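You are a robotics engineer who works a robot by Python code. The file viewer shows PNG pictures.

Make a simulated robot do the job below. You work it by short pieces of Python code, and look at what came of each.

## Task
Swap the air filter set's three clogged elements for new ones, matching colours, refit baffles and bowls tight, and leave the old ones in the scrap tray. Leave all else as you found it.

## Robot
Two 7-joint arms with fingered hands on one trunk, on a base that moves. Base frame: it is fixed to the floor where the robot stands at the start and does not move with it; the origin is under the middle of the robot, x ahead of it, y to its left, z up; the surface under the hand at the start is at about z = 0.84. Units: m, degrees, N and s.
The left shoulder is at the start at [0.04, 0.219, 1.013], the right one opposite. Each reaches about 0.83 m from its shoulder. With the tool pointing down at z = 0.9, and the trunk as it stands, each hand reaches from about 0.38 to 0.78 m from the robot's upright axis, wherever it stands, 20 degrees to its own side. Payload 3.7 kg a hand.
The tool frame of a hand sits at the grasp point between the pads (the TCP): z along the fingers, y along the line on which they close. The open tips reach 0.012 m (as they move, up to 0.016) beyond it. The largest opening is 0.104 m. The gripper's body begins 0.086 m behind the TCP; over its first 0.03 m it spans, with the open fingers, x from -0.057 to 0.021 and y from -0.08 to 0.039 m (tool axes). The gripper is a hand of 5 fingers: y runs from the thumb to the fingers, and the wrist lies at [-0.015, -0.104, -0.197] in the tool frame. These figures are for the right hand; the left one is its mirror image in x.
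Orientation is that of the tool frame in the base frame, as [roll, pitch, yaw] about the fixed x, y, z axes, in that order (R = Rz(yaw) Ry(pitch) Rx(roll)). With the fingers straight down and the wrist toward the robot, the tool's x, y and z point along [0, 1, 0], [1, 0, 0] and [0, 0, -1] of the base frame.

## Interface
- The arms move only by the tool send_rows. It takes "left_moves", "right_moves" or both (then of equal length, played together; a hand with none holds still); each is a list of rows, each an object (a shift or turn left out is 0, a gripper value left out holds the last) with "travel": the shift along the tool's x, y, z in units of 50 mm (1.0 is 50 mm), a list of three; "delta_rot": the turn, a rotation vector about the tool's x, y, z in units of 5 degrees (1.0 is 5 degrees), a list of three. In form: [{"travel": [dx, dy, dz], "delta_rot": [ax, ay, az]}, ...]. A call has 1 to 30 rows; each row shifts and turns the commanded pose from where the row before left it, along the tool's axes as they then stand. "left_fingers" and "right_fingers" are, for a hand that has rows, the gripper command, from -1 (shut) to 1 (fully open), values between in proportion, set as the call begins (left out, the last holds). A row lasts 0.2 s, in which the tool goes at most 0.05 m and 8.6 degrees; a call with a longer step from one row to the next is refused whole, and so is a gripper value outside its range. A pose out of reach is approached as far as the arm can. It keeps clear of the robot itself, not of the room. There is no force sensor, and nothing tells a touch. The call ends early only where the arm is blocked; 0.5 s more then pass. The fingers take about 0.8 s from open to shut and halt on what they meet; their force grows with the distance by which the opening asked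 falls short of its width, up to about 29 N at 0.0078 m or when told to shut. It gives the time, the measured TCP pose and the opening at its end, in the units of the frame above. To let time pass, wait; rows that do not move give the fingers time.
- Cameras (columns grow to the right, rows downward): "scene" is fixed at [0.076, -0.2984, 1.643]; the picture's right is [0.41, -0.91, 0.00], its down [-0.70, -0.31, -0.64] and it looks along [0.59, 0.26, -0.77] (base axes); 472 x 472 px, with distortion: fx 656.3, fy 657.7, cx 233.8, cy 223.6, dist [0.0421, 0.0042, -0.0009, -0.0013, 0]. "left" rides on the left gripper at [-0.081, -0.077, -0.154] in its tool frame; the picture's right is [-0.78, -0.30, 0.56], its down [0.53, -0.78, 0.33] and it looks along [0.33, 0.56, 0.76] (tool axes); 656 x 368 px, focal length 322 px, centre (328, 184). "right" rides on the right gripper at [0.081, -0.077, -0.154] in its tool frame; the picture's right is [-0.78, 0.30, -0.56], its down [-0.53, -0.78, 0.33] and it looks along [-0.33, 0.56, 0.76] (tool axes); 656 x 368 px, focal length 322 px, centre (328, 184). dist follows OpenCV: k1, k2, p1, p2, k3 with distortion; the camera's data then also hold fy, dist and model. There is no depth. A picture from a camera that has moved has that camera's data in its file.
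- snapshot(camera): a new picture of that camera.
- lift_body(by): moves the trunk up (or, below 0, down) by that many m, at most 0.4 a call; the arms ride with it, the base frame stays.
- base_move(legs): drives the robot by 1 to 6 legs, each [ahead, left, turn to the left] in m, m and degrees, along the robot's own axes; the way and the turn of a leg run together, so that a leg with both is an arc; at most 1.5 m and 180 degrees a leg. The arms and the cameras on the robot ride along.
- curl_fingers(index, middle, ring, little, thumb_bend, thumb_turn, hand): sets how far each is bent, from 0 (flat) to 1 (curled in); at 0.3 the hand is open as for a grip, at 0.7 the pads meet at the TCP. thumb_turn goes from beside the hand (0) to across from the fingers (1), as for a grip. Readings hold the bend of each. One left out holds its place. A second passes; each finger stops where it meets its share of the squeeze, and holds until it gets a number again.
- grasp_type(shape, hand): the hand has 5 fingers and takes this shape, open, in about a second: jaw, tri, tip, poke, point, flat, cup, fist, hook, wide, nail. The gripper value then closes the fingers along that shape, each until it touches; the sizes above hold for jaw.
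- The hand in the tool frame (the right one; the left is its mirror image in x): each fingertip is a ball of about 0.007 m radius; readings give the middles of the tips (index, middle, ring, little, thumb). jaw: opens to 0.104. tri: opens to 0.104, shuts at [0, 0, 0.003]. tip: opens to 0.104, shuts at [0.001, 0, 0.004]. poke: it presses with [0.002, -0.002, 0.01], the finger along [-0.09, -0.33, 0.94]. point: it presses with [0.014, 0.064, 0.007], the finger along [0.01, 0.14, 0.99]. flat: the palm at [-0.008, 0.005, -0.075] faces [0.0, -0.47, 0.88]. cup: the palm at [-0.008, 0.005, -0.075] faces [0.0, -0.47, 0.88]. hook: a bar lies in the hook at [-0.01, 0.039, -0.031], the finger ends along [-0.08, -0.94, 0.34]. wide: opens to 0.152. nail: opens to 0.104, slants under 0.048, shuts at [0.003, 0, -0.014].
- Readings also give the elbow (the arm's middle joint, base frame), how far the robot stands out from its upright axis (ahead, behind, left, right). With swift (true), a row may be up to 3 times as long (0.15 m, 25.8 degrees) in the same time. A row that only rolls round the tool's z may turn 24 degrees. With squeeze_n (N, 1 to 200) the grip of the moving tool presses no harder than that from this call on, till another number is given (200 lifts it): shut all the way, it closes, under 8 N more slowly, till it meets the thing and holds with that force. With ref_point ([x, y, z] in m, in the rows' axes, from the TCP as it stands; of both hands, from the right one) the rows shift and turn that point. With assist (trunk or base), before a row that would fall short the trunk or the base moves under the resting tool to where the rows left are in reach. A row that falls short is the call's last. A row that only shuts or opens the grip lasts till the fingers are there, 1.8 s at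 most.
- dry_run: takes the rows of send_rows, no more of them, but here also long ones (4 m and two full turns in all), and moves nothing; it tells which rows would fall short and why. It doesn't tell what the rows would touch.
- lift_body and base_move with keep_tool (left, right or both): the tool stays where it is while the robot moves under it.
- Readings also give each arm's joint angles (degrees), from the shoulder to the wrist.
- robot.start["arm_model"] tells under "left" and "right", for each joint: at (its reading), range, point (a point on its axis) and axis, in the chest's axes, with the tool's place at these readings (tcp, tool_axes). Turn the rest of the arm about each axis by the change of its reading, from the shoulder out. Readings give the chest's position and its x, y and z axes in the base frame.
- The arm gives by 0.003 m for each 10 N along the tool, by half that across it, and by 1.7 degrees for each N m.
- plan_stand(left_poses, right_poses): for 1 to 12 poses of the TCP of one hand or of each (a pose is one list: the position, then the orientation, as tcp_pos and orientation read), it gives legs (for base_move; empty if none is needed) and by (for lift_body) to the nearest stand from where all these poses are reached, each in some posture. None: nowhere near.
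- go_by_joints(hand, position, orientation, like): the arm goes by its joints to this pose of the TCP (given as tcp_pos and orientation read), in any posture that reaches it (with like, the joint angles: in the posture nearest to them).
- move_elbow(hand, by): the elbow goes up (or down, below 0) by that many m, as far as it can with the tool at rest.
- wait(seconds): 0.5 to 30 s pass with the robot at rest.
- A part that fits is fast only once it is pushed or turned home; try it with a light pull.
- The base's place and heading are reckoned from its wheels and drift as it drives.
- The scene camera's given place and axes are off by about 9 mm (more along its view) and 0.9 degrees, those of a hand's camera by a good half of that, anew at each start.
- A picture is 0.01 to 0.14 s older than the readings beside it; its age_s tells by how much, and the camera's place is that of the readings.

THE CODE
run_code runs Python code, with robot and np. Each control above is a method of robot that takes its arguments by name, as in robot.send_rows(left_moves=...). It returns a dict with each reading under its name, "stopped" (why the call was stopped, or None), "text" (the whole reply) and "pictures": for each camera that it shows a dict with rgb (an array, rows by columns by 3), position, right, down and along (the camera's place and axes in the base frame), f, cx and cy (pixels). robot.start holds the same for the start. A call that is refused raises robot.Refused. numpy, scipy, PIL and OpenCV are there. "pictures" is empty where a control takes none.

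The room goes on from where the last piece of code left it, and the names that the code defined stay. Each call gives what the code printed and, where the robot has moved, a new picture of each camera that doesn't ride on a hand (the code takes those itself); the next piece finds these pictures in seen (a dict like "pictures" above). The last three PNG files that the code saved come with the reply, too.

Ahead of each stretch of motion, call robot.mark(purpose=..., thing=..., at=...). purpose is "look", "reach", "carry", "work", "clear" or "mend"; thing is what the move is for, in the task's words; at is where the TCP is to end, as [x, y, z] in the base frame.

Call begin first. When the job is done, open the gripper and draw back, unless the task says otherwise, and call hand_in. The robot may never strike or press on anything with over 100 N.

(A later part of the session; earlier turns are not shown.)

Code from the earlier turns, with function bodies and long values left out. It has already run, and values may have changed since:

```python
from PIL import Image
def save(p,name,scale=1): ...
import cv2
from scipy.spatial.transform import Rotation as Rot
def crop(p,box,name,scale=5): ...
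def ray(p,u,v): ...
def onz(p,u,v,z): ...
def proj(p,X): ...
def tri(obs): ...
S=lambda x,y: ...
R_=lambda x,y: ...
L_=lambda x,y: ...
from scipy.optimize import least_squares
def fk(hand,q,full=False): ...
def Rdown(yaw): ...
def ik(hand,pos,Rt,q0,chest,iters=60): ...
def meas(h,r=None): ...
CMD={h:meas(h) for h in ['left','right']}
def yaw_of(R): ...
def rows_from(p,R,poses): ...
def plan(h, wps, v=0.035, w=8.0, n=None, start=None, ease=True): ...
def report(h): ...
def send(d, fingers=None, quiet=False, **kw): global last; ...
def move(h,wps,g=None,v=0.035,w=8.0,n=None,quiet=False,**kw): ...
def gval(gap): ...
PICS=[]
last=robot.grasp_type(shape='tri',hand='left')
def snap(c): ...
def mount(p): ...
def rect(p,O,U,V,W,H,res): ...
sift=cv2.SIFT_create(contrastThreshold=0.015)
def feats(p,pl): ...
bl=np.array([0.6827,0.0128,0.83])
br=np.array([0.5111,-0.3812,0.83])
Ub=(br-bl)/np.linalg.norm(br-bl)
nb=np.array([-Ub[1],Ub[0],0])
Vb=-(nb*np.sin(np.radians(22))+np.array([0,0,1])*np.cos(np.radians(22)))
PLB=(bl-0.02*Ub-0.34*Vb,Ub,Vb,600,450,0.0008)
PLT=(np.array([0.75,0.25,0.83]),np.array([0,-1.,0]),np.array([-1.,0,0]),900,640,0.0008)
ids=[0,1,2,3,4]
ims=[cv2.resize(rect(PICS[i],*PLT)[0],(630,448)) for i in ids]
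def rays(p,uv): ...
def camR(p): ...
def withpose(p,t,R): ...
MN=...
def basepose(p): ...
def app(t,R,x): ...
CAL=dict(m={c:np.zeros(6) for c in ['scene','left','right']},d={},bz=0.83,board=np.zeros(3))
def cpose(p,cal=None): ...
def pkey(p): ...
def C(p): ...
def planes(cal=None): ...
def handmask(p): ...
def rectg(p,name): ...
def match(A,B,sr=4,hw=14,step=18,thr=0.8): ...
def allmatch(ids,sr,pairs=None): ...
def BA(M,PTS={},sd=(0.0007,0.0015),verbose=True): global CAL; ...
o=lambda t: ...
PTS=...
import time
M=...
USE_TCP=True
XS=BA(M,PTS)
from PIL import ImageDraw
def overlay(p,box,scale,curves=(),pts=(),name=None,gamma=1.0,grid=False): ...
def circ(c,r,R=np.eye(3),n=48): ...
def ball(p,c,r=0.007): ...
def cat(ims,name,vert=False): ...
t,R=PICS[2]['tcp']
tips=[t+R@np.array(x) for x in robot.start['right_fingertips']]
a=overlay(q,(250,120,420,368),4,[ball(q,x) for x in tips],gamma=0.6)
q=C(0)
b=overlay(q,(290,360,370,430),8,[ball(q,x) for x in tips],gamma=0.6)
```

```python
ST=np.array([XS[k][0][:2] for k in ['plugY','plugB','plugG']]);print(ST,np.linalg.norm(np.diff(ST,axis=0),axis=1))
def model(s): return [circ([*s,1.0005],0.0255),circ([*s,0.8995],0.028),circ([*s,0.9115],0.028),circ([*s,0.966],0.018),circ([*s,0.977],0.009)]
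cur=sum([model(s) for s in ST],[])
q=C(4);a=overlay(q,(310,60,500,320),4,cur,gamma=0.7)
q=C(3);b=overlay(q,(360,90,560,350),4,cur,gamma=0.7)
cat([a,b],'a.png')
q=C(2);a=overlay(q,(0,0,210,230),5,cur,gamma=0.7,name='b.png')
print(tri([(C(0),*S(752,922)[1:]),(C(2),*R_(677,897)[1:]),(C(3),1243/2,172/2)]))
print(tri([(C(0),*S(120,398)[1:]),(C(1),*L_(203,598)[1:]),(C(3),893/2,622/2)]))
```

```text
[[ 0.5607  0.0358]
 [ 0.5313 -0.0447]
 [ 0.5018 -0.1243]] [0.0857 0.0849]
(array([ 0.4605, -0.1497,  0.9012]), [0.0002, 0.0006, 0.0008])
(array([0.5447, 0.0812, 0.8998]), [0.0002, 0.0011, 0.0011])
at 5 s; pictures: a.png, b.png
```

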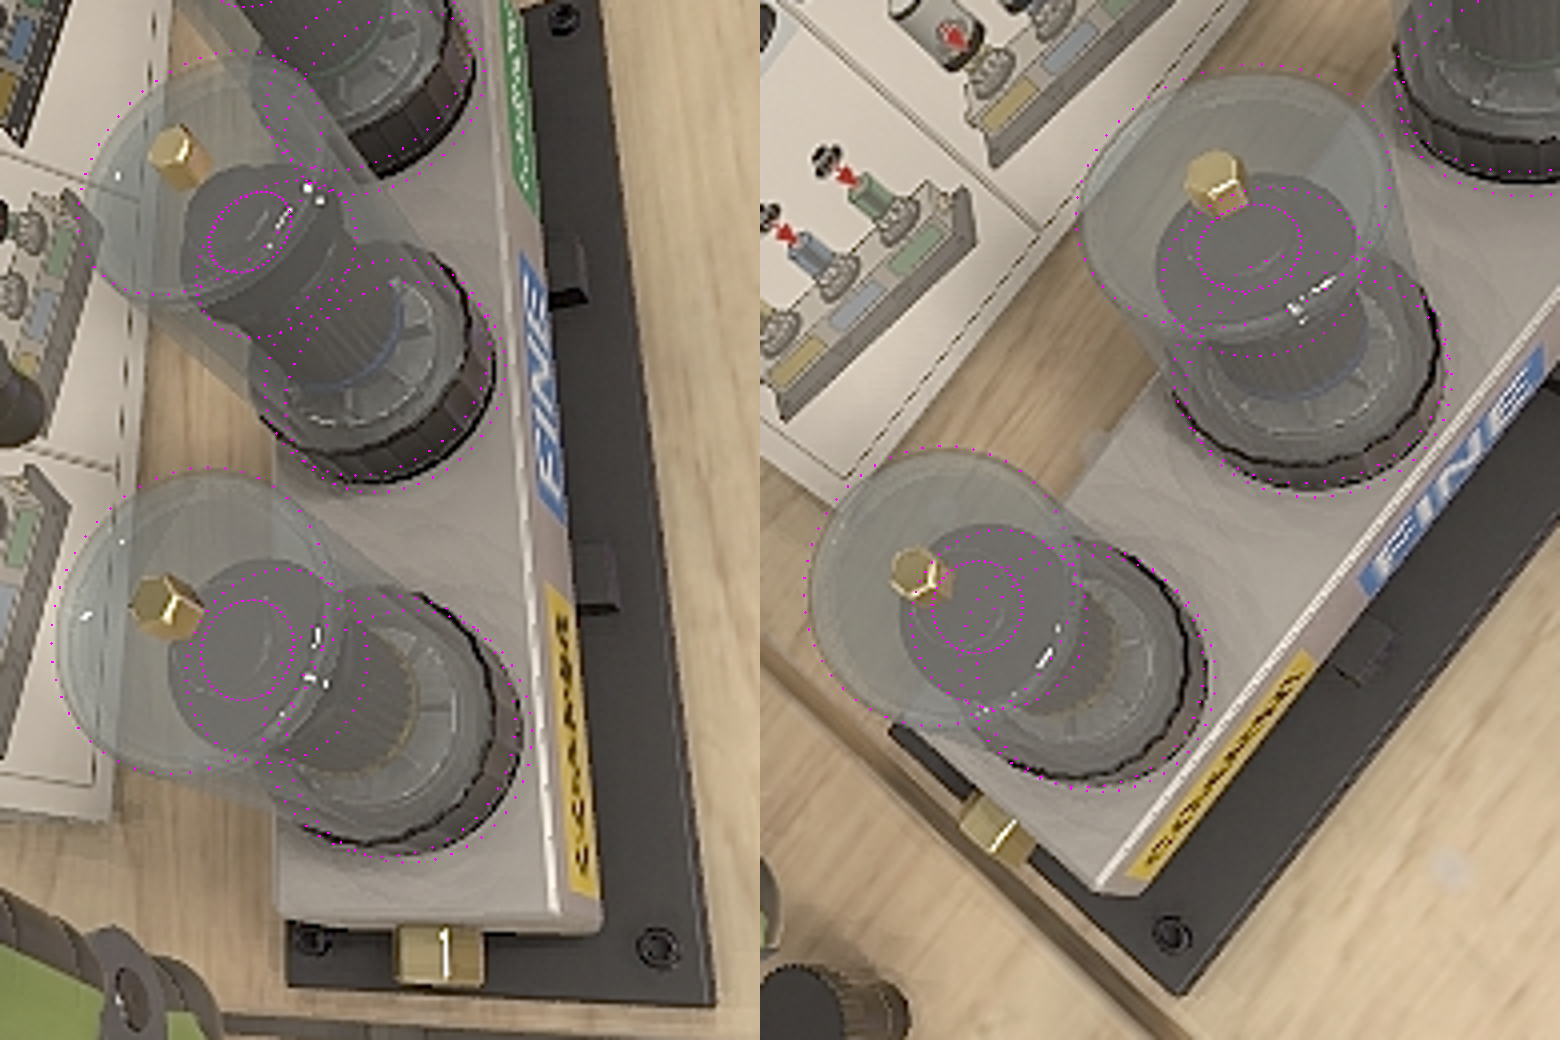

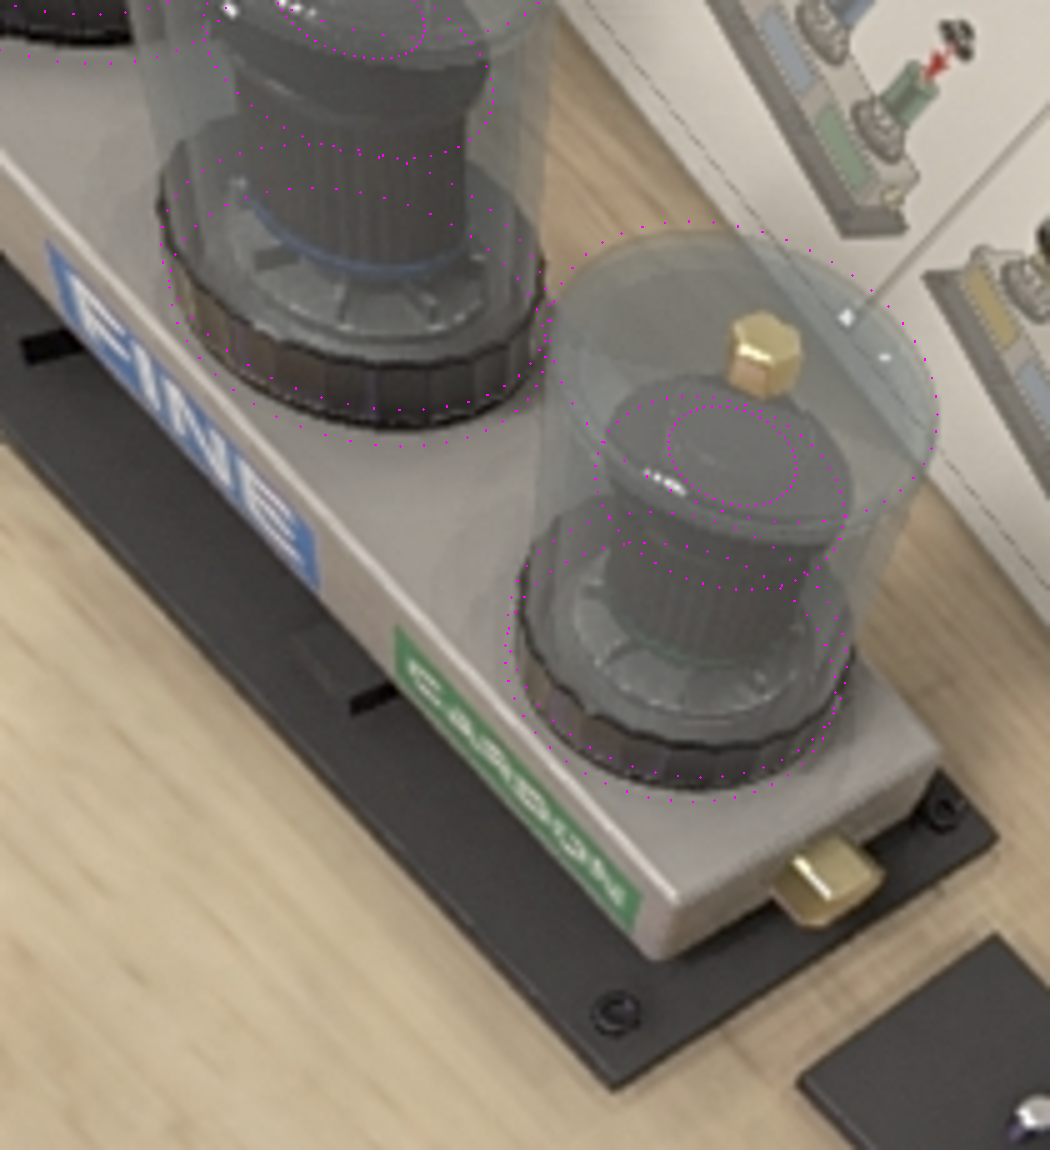

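```python
def sync(h): CMD[h]=meas(h)
sync('left')
robot.mark(purpose='reach',thing='coarse bowl',at=[*ST[0],0.984])
move('left',[([*(ST[0]+[0.002,0.0015]),1.011],5),([*ST[0],0.984],5)],g=gval(0.068),v=0.015)
p=snap('left');q=C(p)
def model(s,dz=0): return [circ([*s,0.9995+dz],0.025),circ([*s,0.902+dz],0.027),circ([*s,0.917+dz],0.027)]
overlay(q,(200,60,560,368),3.5,sum([model(s) for s in ST],[]),pts=[[*s,1.0087] for s in ST],name='a.png')
print(last['text'])
```

```text
left t=6.2 pos [0.5607 0.0359 0.9832] yaw 5.1 err mm [-0.   0.1 -0.8] deg [ 0.02 -0.2   0.1 ] gap 0.0679 stopped None
pic 6 left
t: 6.2
left_tcp_pos: [0.5607, 0.0359, 0.9832]
left_orientation: [-180.0, -0.2, 5.1]
left_finger_gap: 0.0679
left_shape: tri
left_bend: [0.44, 0.44, 0.95, 0.96, 0.44, 0.99]
left_fingertips: [[-0.0082, 0.0411, 0.0035], [0.0083, 0.0405, 0.0041], [0.0244, -0.0071, -0.0547], [0.0368, -0.0076, -0.0625], [-0.0002, -0.041, 0.0031]]
left_joint angles: [90.1, 14.4, -50.1, 60.2, 92.8, -95.3, -37.2]
left_elbow: [0.3504, 0.2827, 1.0288]
right_tcp_pos: [0.4137, -0.2668, 1.0787]
right_orientation: [-179.9, -0.1, 90.0]
right_finger_gap: 0.1033
right_shape: jaw
right_bend: [0.3, 0.3, 0.3, 0.3, 0.3, 0.97]
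right_fingertips: [[0.0066, 0.0582, 0.0031], [-0.011, 0.0592, 0.0043], [-0.0281, 0.0594, -0.0004], [-0.0433, 0.0569, -0.0189], [-0.0005, -0.0583, 0.0015]]
right_joint angles: [-2.4, 130.7, 34.2, 112.1, 114.8, -67.9, 42.4]
right_elbow: [0.0688, -0.452, 1.2273]
left joints allow a turn about the tool's z of: [30.0, -170.0]
trunk travel left (down, up): [-0.25, 0.221]
robot x, y, heading: [0.003, 0.0026, 0.0]
stands out: [0.625, 0.414, 0.362, 0.533]
chest position: [0.0105, -0.0009, 1.0154]
chest axes: [[1.0, 0.0, -0.0091], [0.0, 1.0, 0.0007], [0.0091, -0.0007, 1.0]]
at 6 s; pictures: scene, a.png
```

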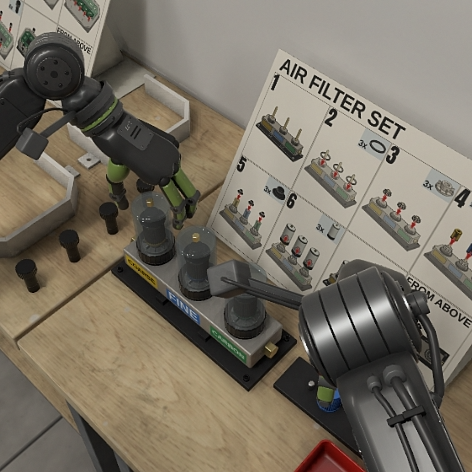

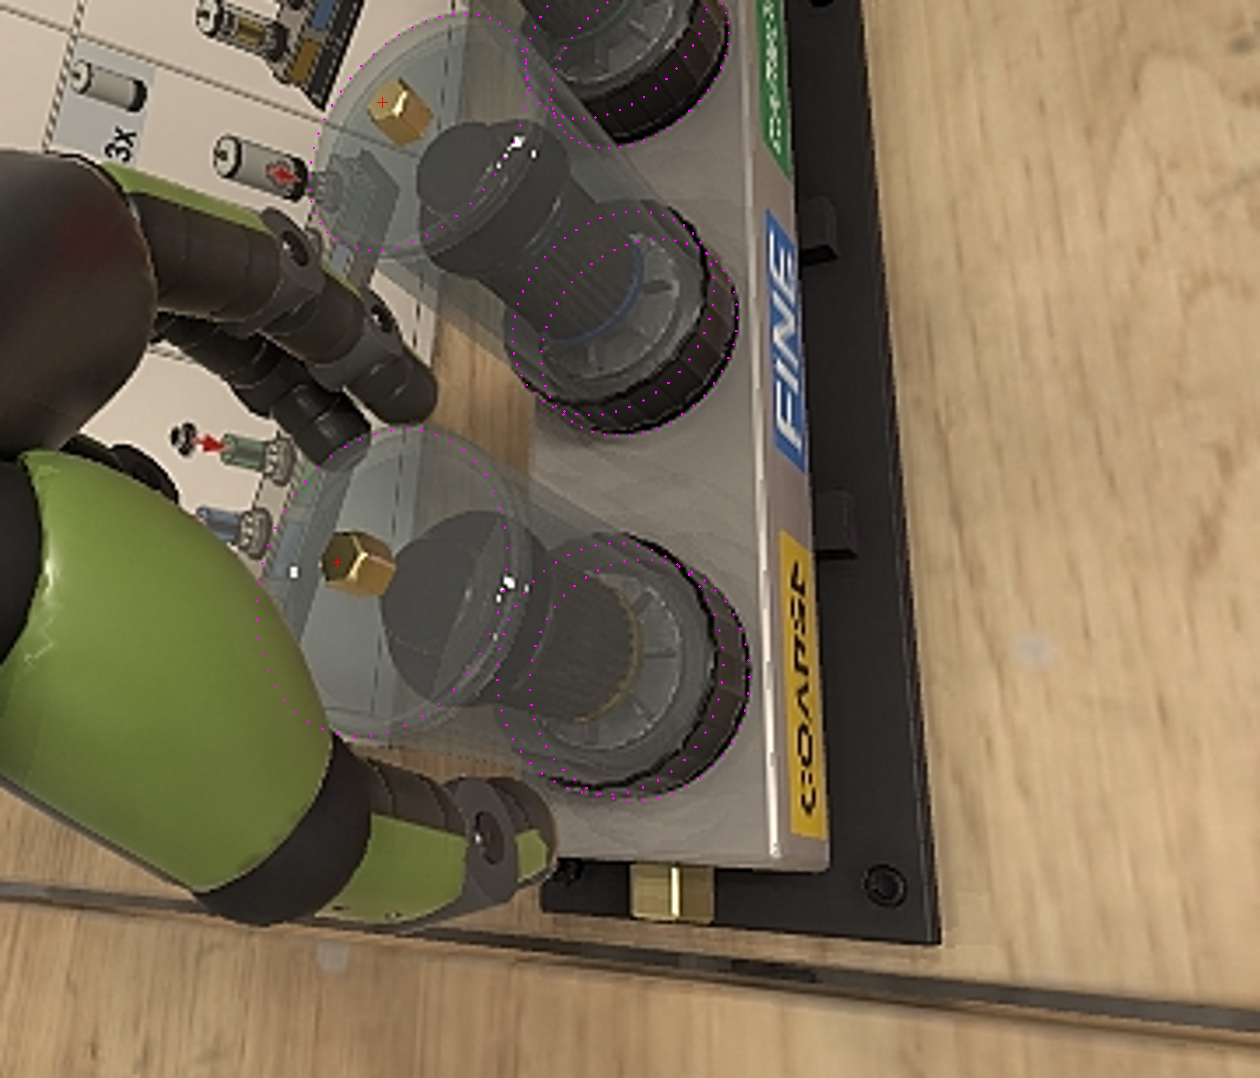

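```python
def grip(h,g,quiet=False,**kw):
    return send({h:([{'travel':[0,0,0]}],CMD[h])},{h:g},quiet,**kw)
def roll(h,dyaw,step=22,g=None,quiet=False,pre=0,**kw):
    N=int(np.ceil(abs(dyaw)/step))
    rows=[{'travel':[0,0,0]}]*pre+[{'delta_rot':[0,0,float(-dyaw/N/5)]}]*N
    p,R=CMD[h];end=(p,R@Rot.from_euler('z',-dyaw,degrees=True).as_matrix())
    return send({h:(rows,end)},{h:g} if g is not None else None,quiet,**kw)
def top(p,c,z,half=0.035,px=420):
    res=2*half/px
    im,_=rect(C(p),np.array([c[0]+half,c[1]+half,z]),np.array([0,-1.,0]),np.array([-1.,0,0]),px,px,res)
    return Image.fromarray(im)
robot.mark(purpose='work',thing='coarse bowl',at=[*ST[0],0.984])
grip('left',-1);print(last['left_fingertips'])
pa=snap('left')
roll('left',30,10);print(last['left_fingertips'])
pb=snap('left')
cat([top(x,ST[0],1.008,0.012) for x in (p,pa,pb)],'b.png')
overlay(C(pb),(200,60,560,368),3,sum([model(s) for s in ST],[]),name='a.png');
```

```text
left t=7.9 pos [0.5608 0.0357 0.9832] yaw 5.1 err mm [ 0.1 -0.1 -0.8] deg [ 0.02 -0.2   0.1 ] gap 0.039 stopped None
[[-0.009, 0.0292, 0.0045], [0.0088, 0.0281, 0.0037], [0.0246, -0.0077, -0.0599], [0.0355, -0.0083, -0.0658], [0.0001, -0.029, 0.0027]]
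pic 7 left
left t=8.9 pos [0.561  0.0361 0.9834] yaw 35.6 err mm [ 0.3  0.3 -0.6] deg [-0.16 -0.12  0.6 ] gap 0.0372 stopped None
[[-0.0088, 0.0285, 0.0041], [0.0088, 0.0281, 0.0037], [0.0249, -0.0044, -0.0645], [0.0369, -0.0071, -0.0694], [0.0, -0.0291, 0.002]]
pic 8 left
at 9 s; pictures: scene, b.png, a.png
```

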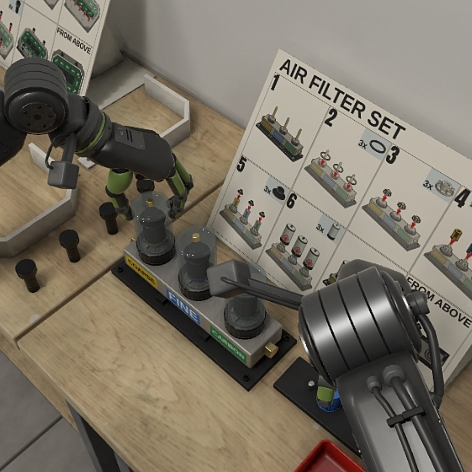

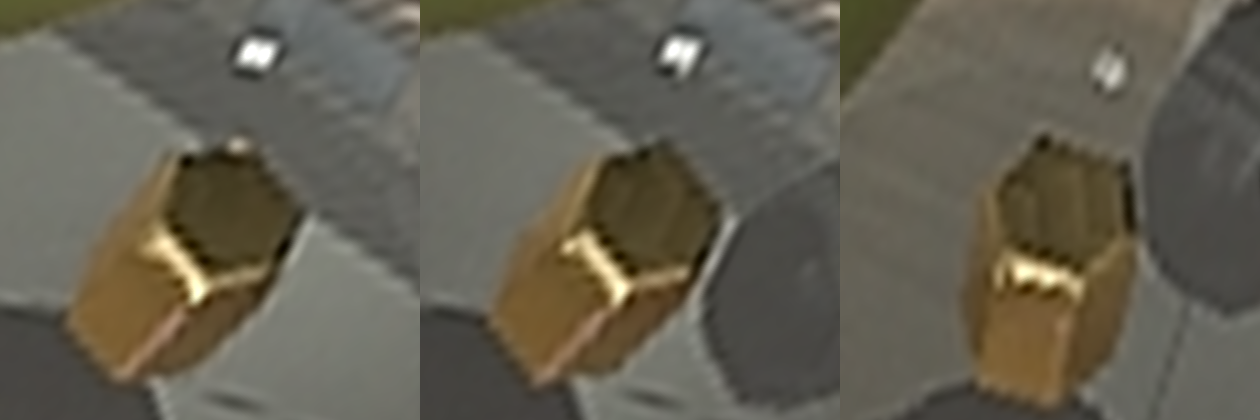

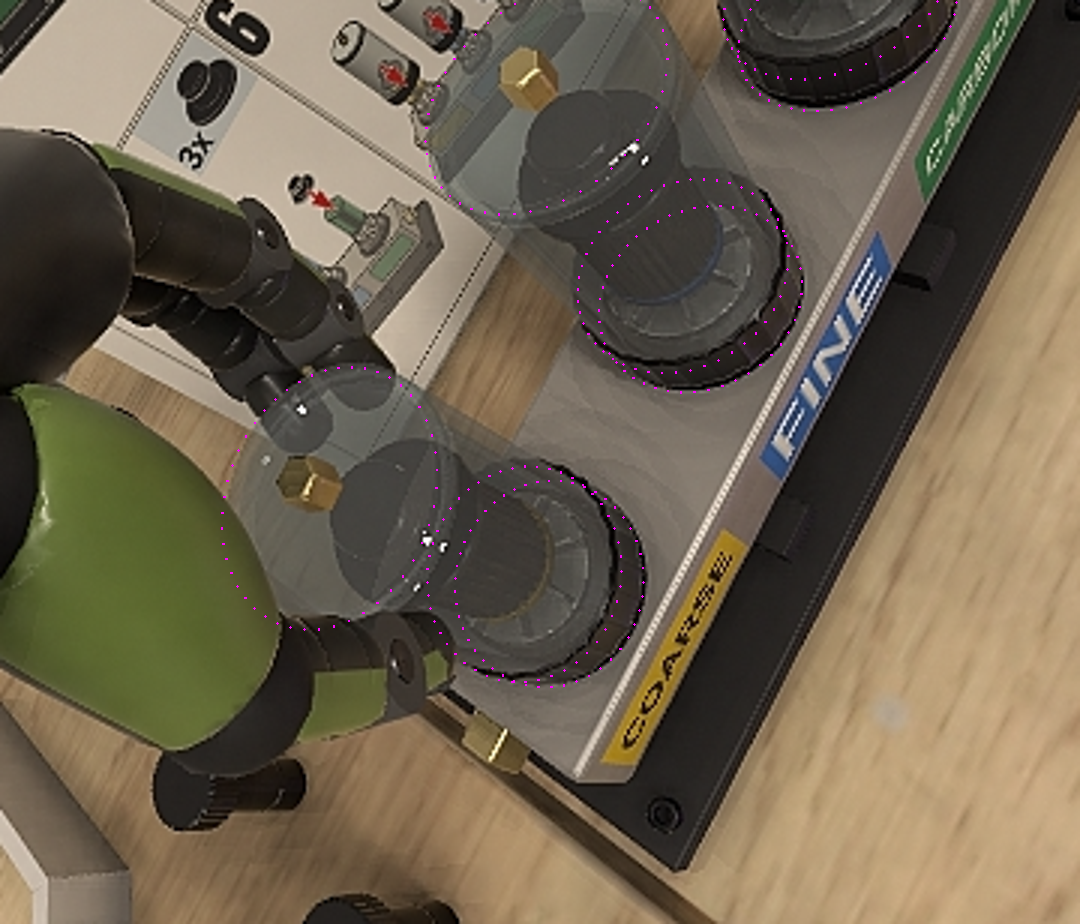

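```python
roll('left',125,21);print(last['left_fingertips'],last['left_joint angles'])
pc=snap('left')
M=allmatch([0,1,2,3,4,6,8,9],4);XS=BA(M,PTS)
cat([top(x,ST[0],1.008,0.012) for x in (p,pb,pc)],'b.png')
overlay(C(pc),(200,60,560,368),3,sum([model(s) for s in ST],[]),name='a.png');
```

```text
left t=10.5 pos [0.5603 0.0363 0.9841] yaw 160.3 err mm [-0.4  0.5  0.1] deg [ 0.38 -0.14  0.3 ] gap 0.037 stopped None
[[-0.0088, 0.0285, 0.0041], [0.0088, 0.0281, 0.0037], [0.0249, -0.0044, -0.0645], [0.037, -0.0065, -0.0708], [0.0011, -0.0301, 0.0032]] [115.4, -4.5, -100.3, 52.8, 84.4, -116.0, 117.5]
pic 9 left
cost 112.70744911641616 bz 0.8424730251419865 board [ 0.003  -0.1407 -0.0195]
scene [-5.6 -3.9 -5.4] [-0.06  0.47  0.46]
left [ 2.1  6.6 -6.4] [-0.28  0.49 -0.16]
right [ 2.6 -0.8  5.8] [-0.23  0.4  -0.31]
1 left [ 0.2 -0.1 -0.4] [ 0.03 -0.05  0.  ]
2 right [ 0.1 -0.   0.2] [-0.01  0.02 -0.02]
3 left [-0.2  0.5  0.4] [-0.   -0.01 -0.01]
4 left [ 0.9 -0.4  0.3] [ 0.02 -0.02  0.01]
6 left [-0.3  0.2 -0.2] [-0.03  0.06 -0.15]
8 left [-0.4  0.2 -0. ] [-0.03  0.02  0.11]
9 left [-0.2 -0.  -0.4] [-0.    0.04  0.03]
plugY [0.5603 0.0358 1.0069] [0.3, 0.3, 1.3, 0.9]
plugB [ 0.5307 -0.0452  1.007 ] [0.1, 1.0, 0.5, 0.4]
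plugG [ 0.5011 -0.1254  1.0073] [0.2, 0.3, 0.4]
sFL [0.5357 0.0893 0.8569] [0.3, 0.4, 0.5, 0.4]
sFR [ 0.4481 -0.151   0.8559] [0.3, 0.1, 0.8, 0.4]
pin1 [ 0.469  -0.2326  0.8654] [0.4, 0.6, 1.2]
at 10 s; pictures: scene, b.png, a.png
```

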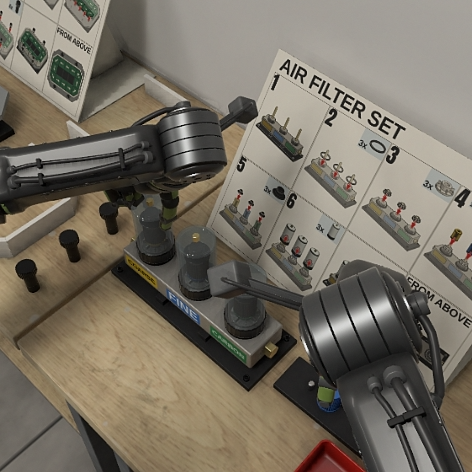

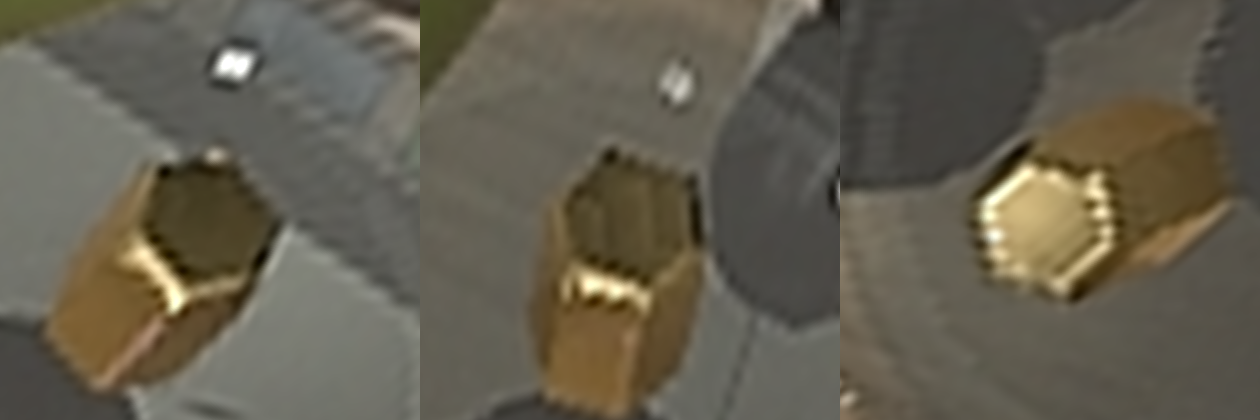

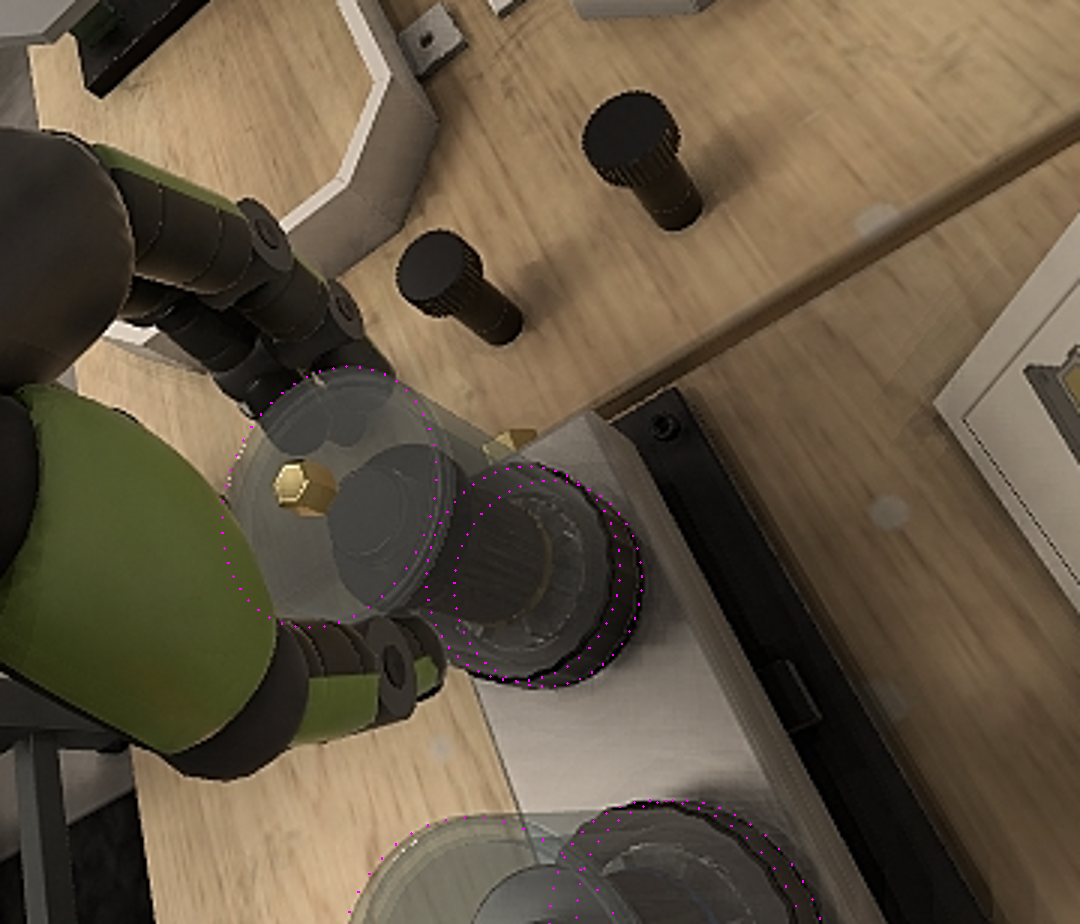

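```python
def shift(h,d,n=1,g=None,quiet=False,**kw):
    p,R=CMD[h];d=np.array(d,float)
    return send({h:(rows_from(p,R,[(p+d*(k+1)/n,R) for k in range(n)]),(p+d,R))},{h:g} if g is not None else None,quiet,**kw)
shift('left',[0,0,0.003],1);print(last['left_fingertips'],last['left_joint angles'])
pd=snap('left')
cat([overlay(C(x),(260,170,440,320),4,sum([model(s) for s in ST],[]),gamma=0.7) for x in (pc,pd)],'a.png');
```

```text
left t=11.0 pos [0.5598 0.0364 0.9844] yaw 160.4 err mm [-0.9  0.6 -2.6] deg [ 0.41 -0.04  0.4 ] gap 0.0372 stopped None
[[-0.0088, 0.0285, 0.0041], [0.0088, 0.0281, 0.0037], [0.025, -0.0042, -0.0647], [0.037, -0.0065, -0.0708], [0.0013, -0.0299, 0.0026]] [115.5, -4.6, -100.3, 52.8, 84.4, -116.2, 117.4]
pic 10 left
at 11 s; pictures: scene, a.png
```

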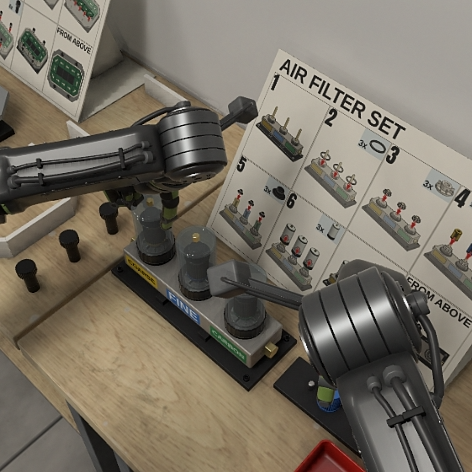

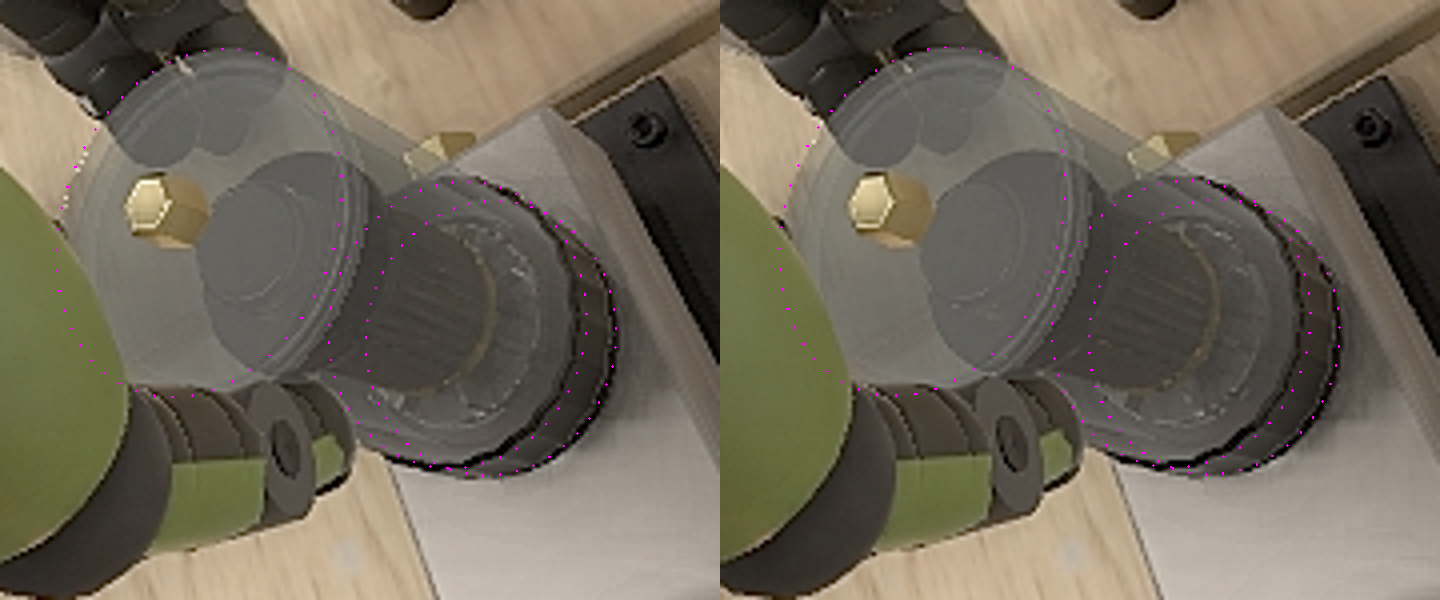

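```python
def strokerows(h,yaw,dp=(0,0,0),step=22,pre=1,start=None):
    # first a soft row that also shifts by dp, then pure rolls to the given yaw
    p,R=start or CMD[h];dy=(yaw-yaw_of(R)+180)%360-180 if abs(yaw-yaw_of(R))>200 else yaw-yaw_of(R)
    a=np.sign(dy)*min(8,abs(dy))
    rz=lambda d:Rot.from_euler('z',-d,degrees=True).as_matrix()
    p2=p+np.array(dp,float)
    rows=[{'travel':[0,0,0]}]*pre+rows_from(p,R,[(p2,R@rz(a))])
    N=int(np.ceil((abs(dy)-abs(a))/step))
    if N: rows+=[{'delta_rot':[0,0,float(-(dy-a)/N/5)]}]*N
    return rows,(p2,R@rz(dy))
def stroke(h,yaw,g=None,dz=0,step=22,dxy=(0,0),quiet=False,**kw):
    return send({h:strokerows(h,yaw,(*dxy,dz),step,1 if g is not None else 0)},{h:g} if g is not None else None,quiet,**kw)
stroke('left',-5,g=gval(0.064),dz=-0.002)
stroke('left',145,g=-1,dz=0.0035);print(last['left_fingertips'],last['left_joint angles'])
pe=snap('left')
cat([overlay(C(x),(260,170,440,320),4,sum([model(s) for s in ST],[]),gamma=0.7) for x in (pd,pe)],'a.png');
```

```text
left t=14.7 pos [0.5619 0.0366 0.9839] yaw -4.6 err mm [ 1.2  0.8 -1.1] deg [ 0.2  -0.02  0.4 ] gap 0.065 stopped None
left t=17.6 pos [0.5598 0.036  0.9862] yaw 145.5 err mm [-0.9  0.2 -2.3] deg [-0.01 -0.36  0.5 ] gap 0.0365 stopped None
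[[-0.0094, 0.0275, 0.0039], [0.0096, 0.0271, 0.0035], [0.0251, -0.0055, -0.0645], [0.0376, -0.005, -0.0698], [0.0023, -0.03, 0.003]] [119.1, 1.2, -102.7, 64.7, 86.1, -107.0, 110.3]
pic 11 left
at 18 s; pictures: scene, a.png
```

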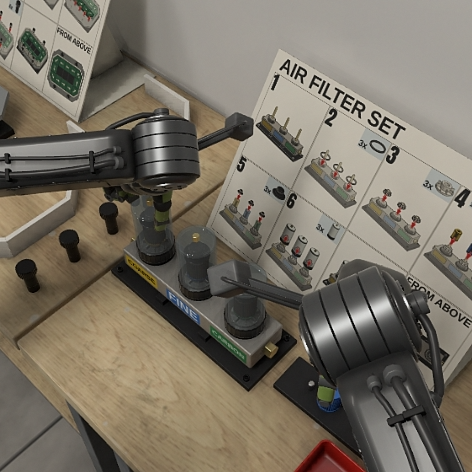

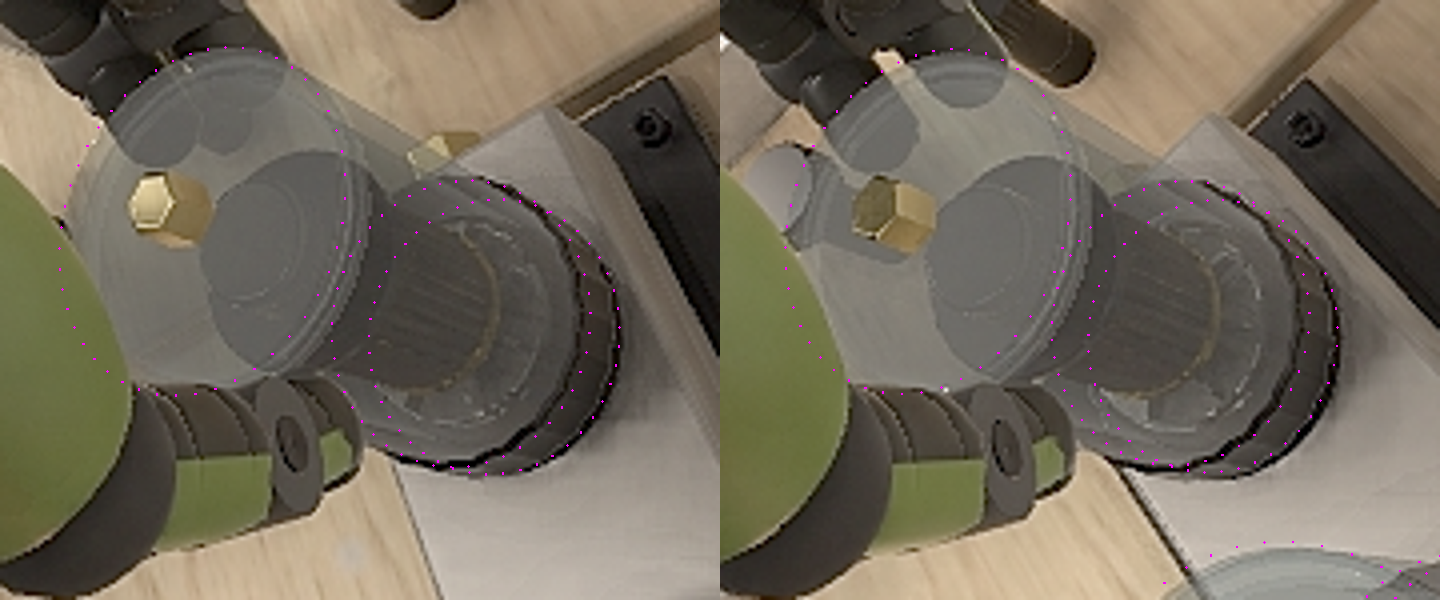

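```python
stroke('left',-5,g=gval(0.064),dz=-0.0025)
stroke('left',145,g=-1,dz=0.0035);print(last['left_fingertips'],last['left_joint angles'])
pf=snap('left')
cat([overlay(C(x),(260,170,440,320),4,sum([model(s) for s in ST],[]),gamma=0.7) for x in (pe,pf)],'a.png');
```

```text
left t=20.5 pos [0.5622 0.0357 0.984 ] yaw -5.1 err mm [ 1.5 -0.1 -2. ] deg [-0.08  0.21 -0.1 ] gap 0.0652 stopped None
left t=23.4 pos [0.5591 0.036  0.9867] yaw 145.2 err mm [-1.6  0.2 -2.8] deg [-0.09 -0.3   0.2 ] gap 0.036 stopped None
[[-0.0095, 0.0285, 0.0046], [0.0083, 0.0275, 0.0038], [0.0249, -0.005, -0.0652], [0.0367, -0.0058, -0.0703], [0.0038, -0.0299, 0.0034]] [120.3, 0.9, -104.4, 64.5, 88.0, -105.9, 110.0]
pic 12 left
at 23 s; pictures: scene, a.png
```

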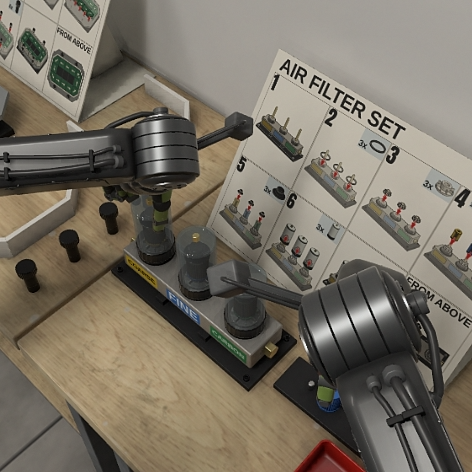

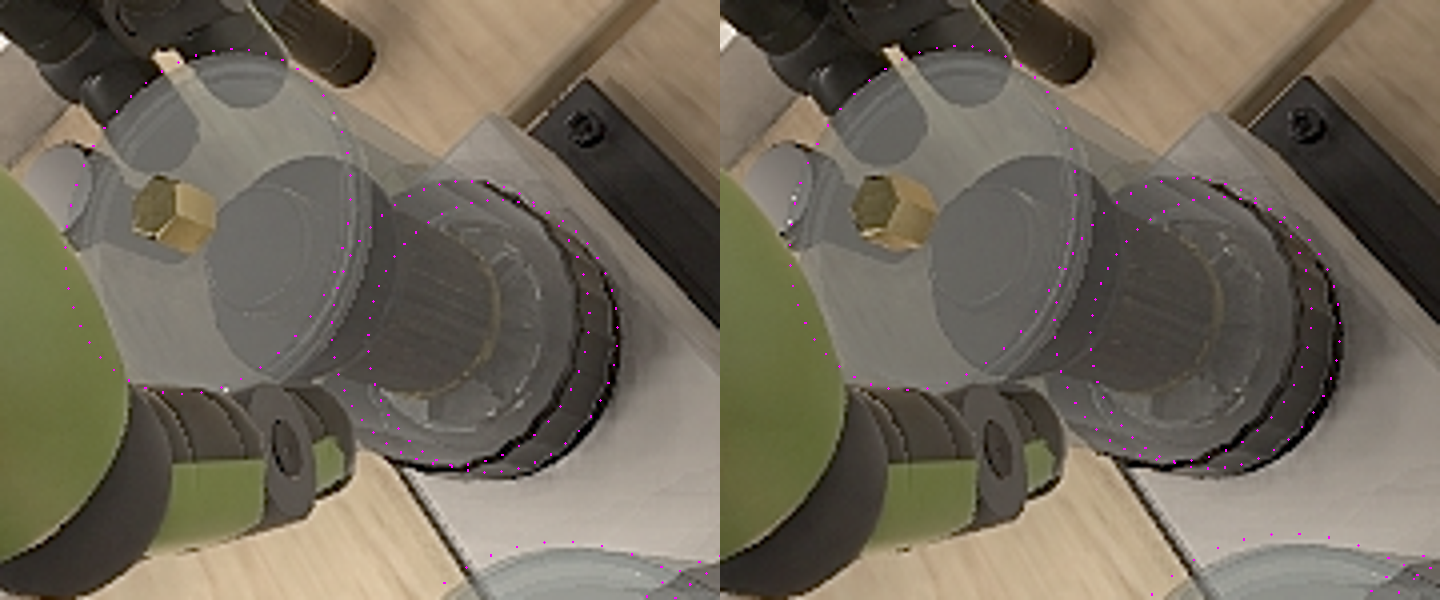

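```python
shift('left',[0,0,0.003],1);print(last['left_fingertips'],last['left_joint angles'])
pg=snap('left')
cat([overlay(C(x),(260,170,440,320),4,sum([model(s) for s in ST],[]),gamma=0.7) for x in (pf,pg)],'a.png');
```

```text
left t=23.8 pos [0.5589 0.0361 0.987 ] yaw 145.3 err mm [-1.8  0.3 -5.5] deg [0.  0.  0.3] gap 0.036 stopped None
[[-0.0092, 0.0284, 0.0042], [0.0091, 0.0272, 0.0039], [0.0257, -0.0055, -0.0664], [0.0367, -0.0058, -0.0703], [0.0018, -0.0301, 0.0035]] [120.2, 0.8, -104.4, 64.1, 88.0, -106.1, 109.6]
pic 13 left
at 24 s; pictures: scene, a.png
```

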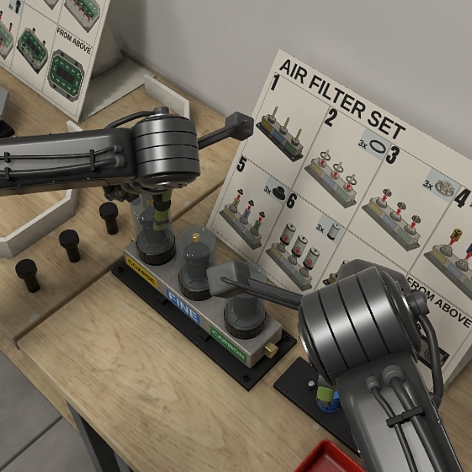

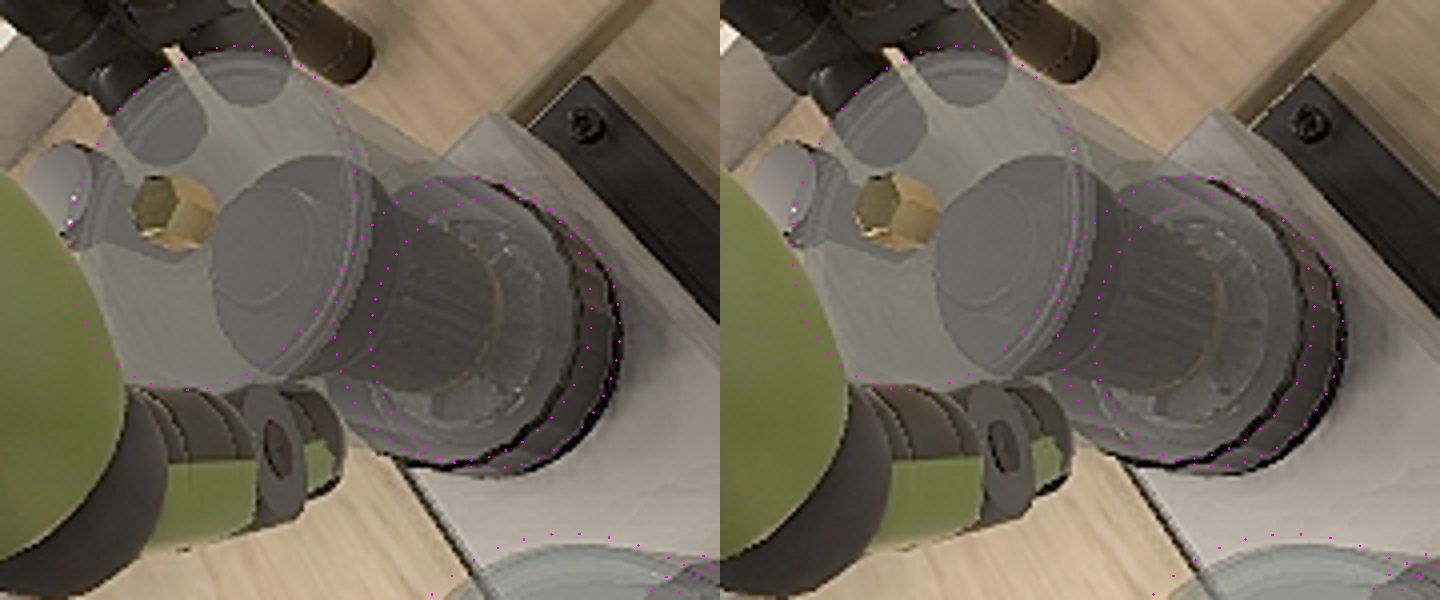

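```python
stroke('left',-5,g=gval(0.064),dz=-0.005)
z0=meas('left')[0][2]
stroke('left',145,g=-1,dz=0.004);print(last['left_fingertips'],last['left_joint angles'],meas('left')[0][2]-z0)
ph=snap('left')
cat([overlay(C(x),(260,170,440,320),4,sum([model(s) for s in ST],[]),gamma=0.7) for x in (pg,ph)],'a.png');
```

```text
left t=26.7 pos [0.561  0.0359 0.987 ] yaw -4.9 err mm [ 0.3  0.1 -0.5] deg [-0.41 -0.07  0.1 ] gap 0.064 stopped None
left t=29.6 pos [0.5617 0.0363 0.9889] yaw 145.2 err mm [ 1.   0.5 -2.6] deg [ 0.05 -0.28  0.2 ] gap 0.0354 stopped None
[[-0.0087, 0.0269, 0.0042], [0.009, 0.0263, 0.0045], [0.0253, -0.0048, -0.0648], [0.0374, -0.0042, -0.0696], [0.0041, -0.0305, 0.0025]] [121.2, 0.6, -105.8, 64.1, 89.3, -105.2, 109.7] 0.0019000000000000128
pic 14 left
at 30 s; pictures: scene, a.png
```

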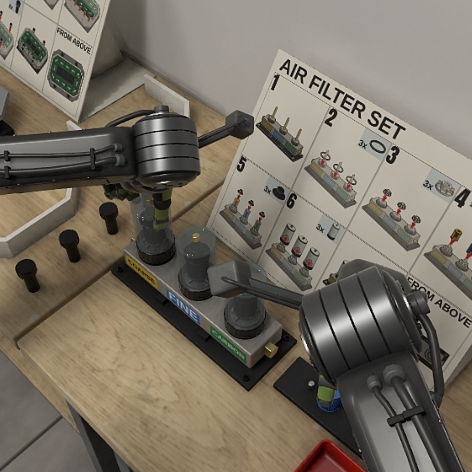

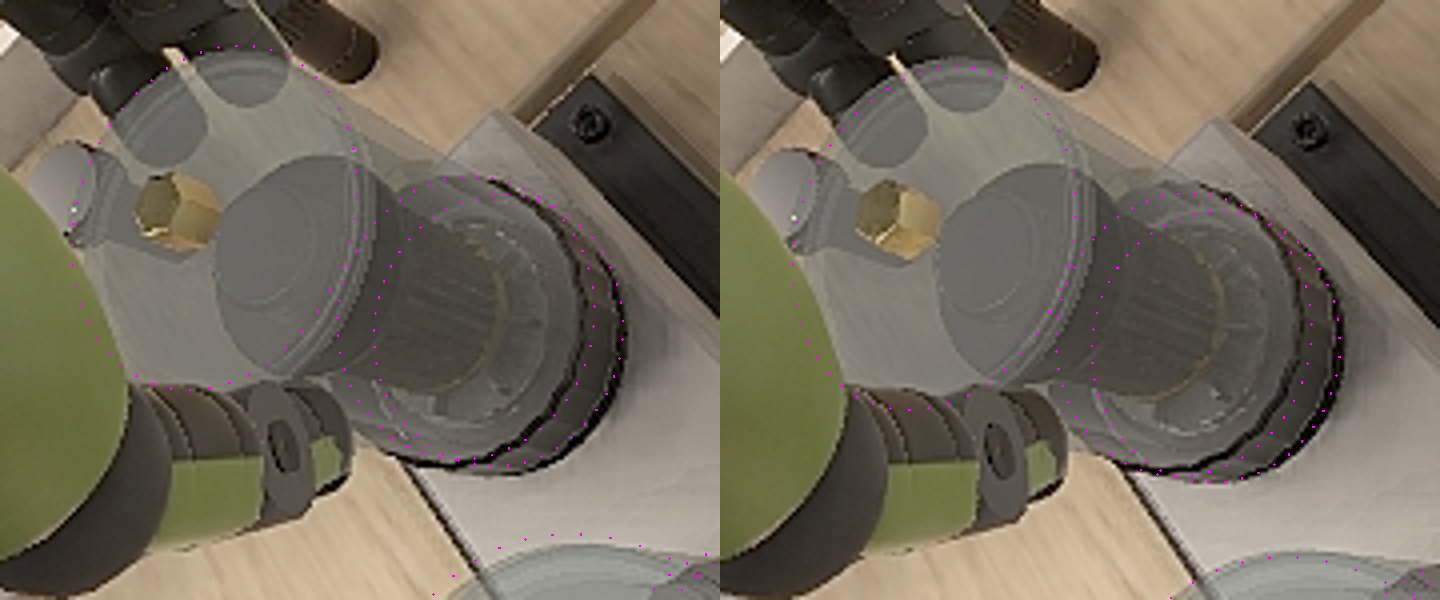

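```python
stroke('left',-5,g=gval(0.064),dz=-0.0035)
z0=meas('left')[0][2]
stroke('left',145,g=-1,dz=0.0045);print(last['left_fingertips'],last['left_joint angles'],meas('left')[0][2]-z0)
pi_=snap('left')
cat([overlay(C(x),(260,170,440,320),4,sum([model(s) for s in ST],[]),gamma=0.7) for x in (ph,pi_)],'a.png');
```

```text
left t=32.5 pos [0.5608 0.0351 0.9867] yaw -4.9 err mm [ 0.1 -0.7 -1.3] deg [-0.19  0.12  0.1 ] gap 0.0652 stopped None
left t=35.4 pos [0.5606 0.0369 0.9883] yaw 145.0 err mm [-0.1  1.1 -4.2] deg [-0.11 -0.16  0.  ] gap 0.0356 stopped None
[[-0.0095, 0.0272, 0.0042], [0.0089, 0.0276, 0.0041], [0.0249, -0.0041, -0.0648], [0.0373, -0.0045, -0.0697], [0.0024, -0.03, 0.0032]] [122.2, 0.4, -107.4, 64.2, 90.9, -104.2, 109.6] 0.0015999999999999348
pic 15 left
at 35 s; pictures: scene, a.png
```

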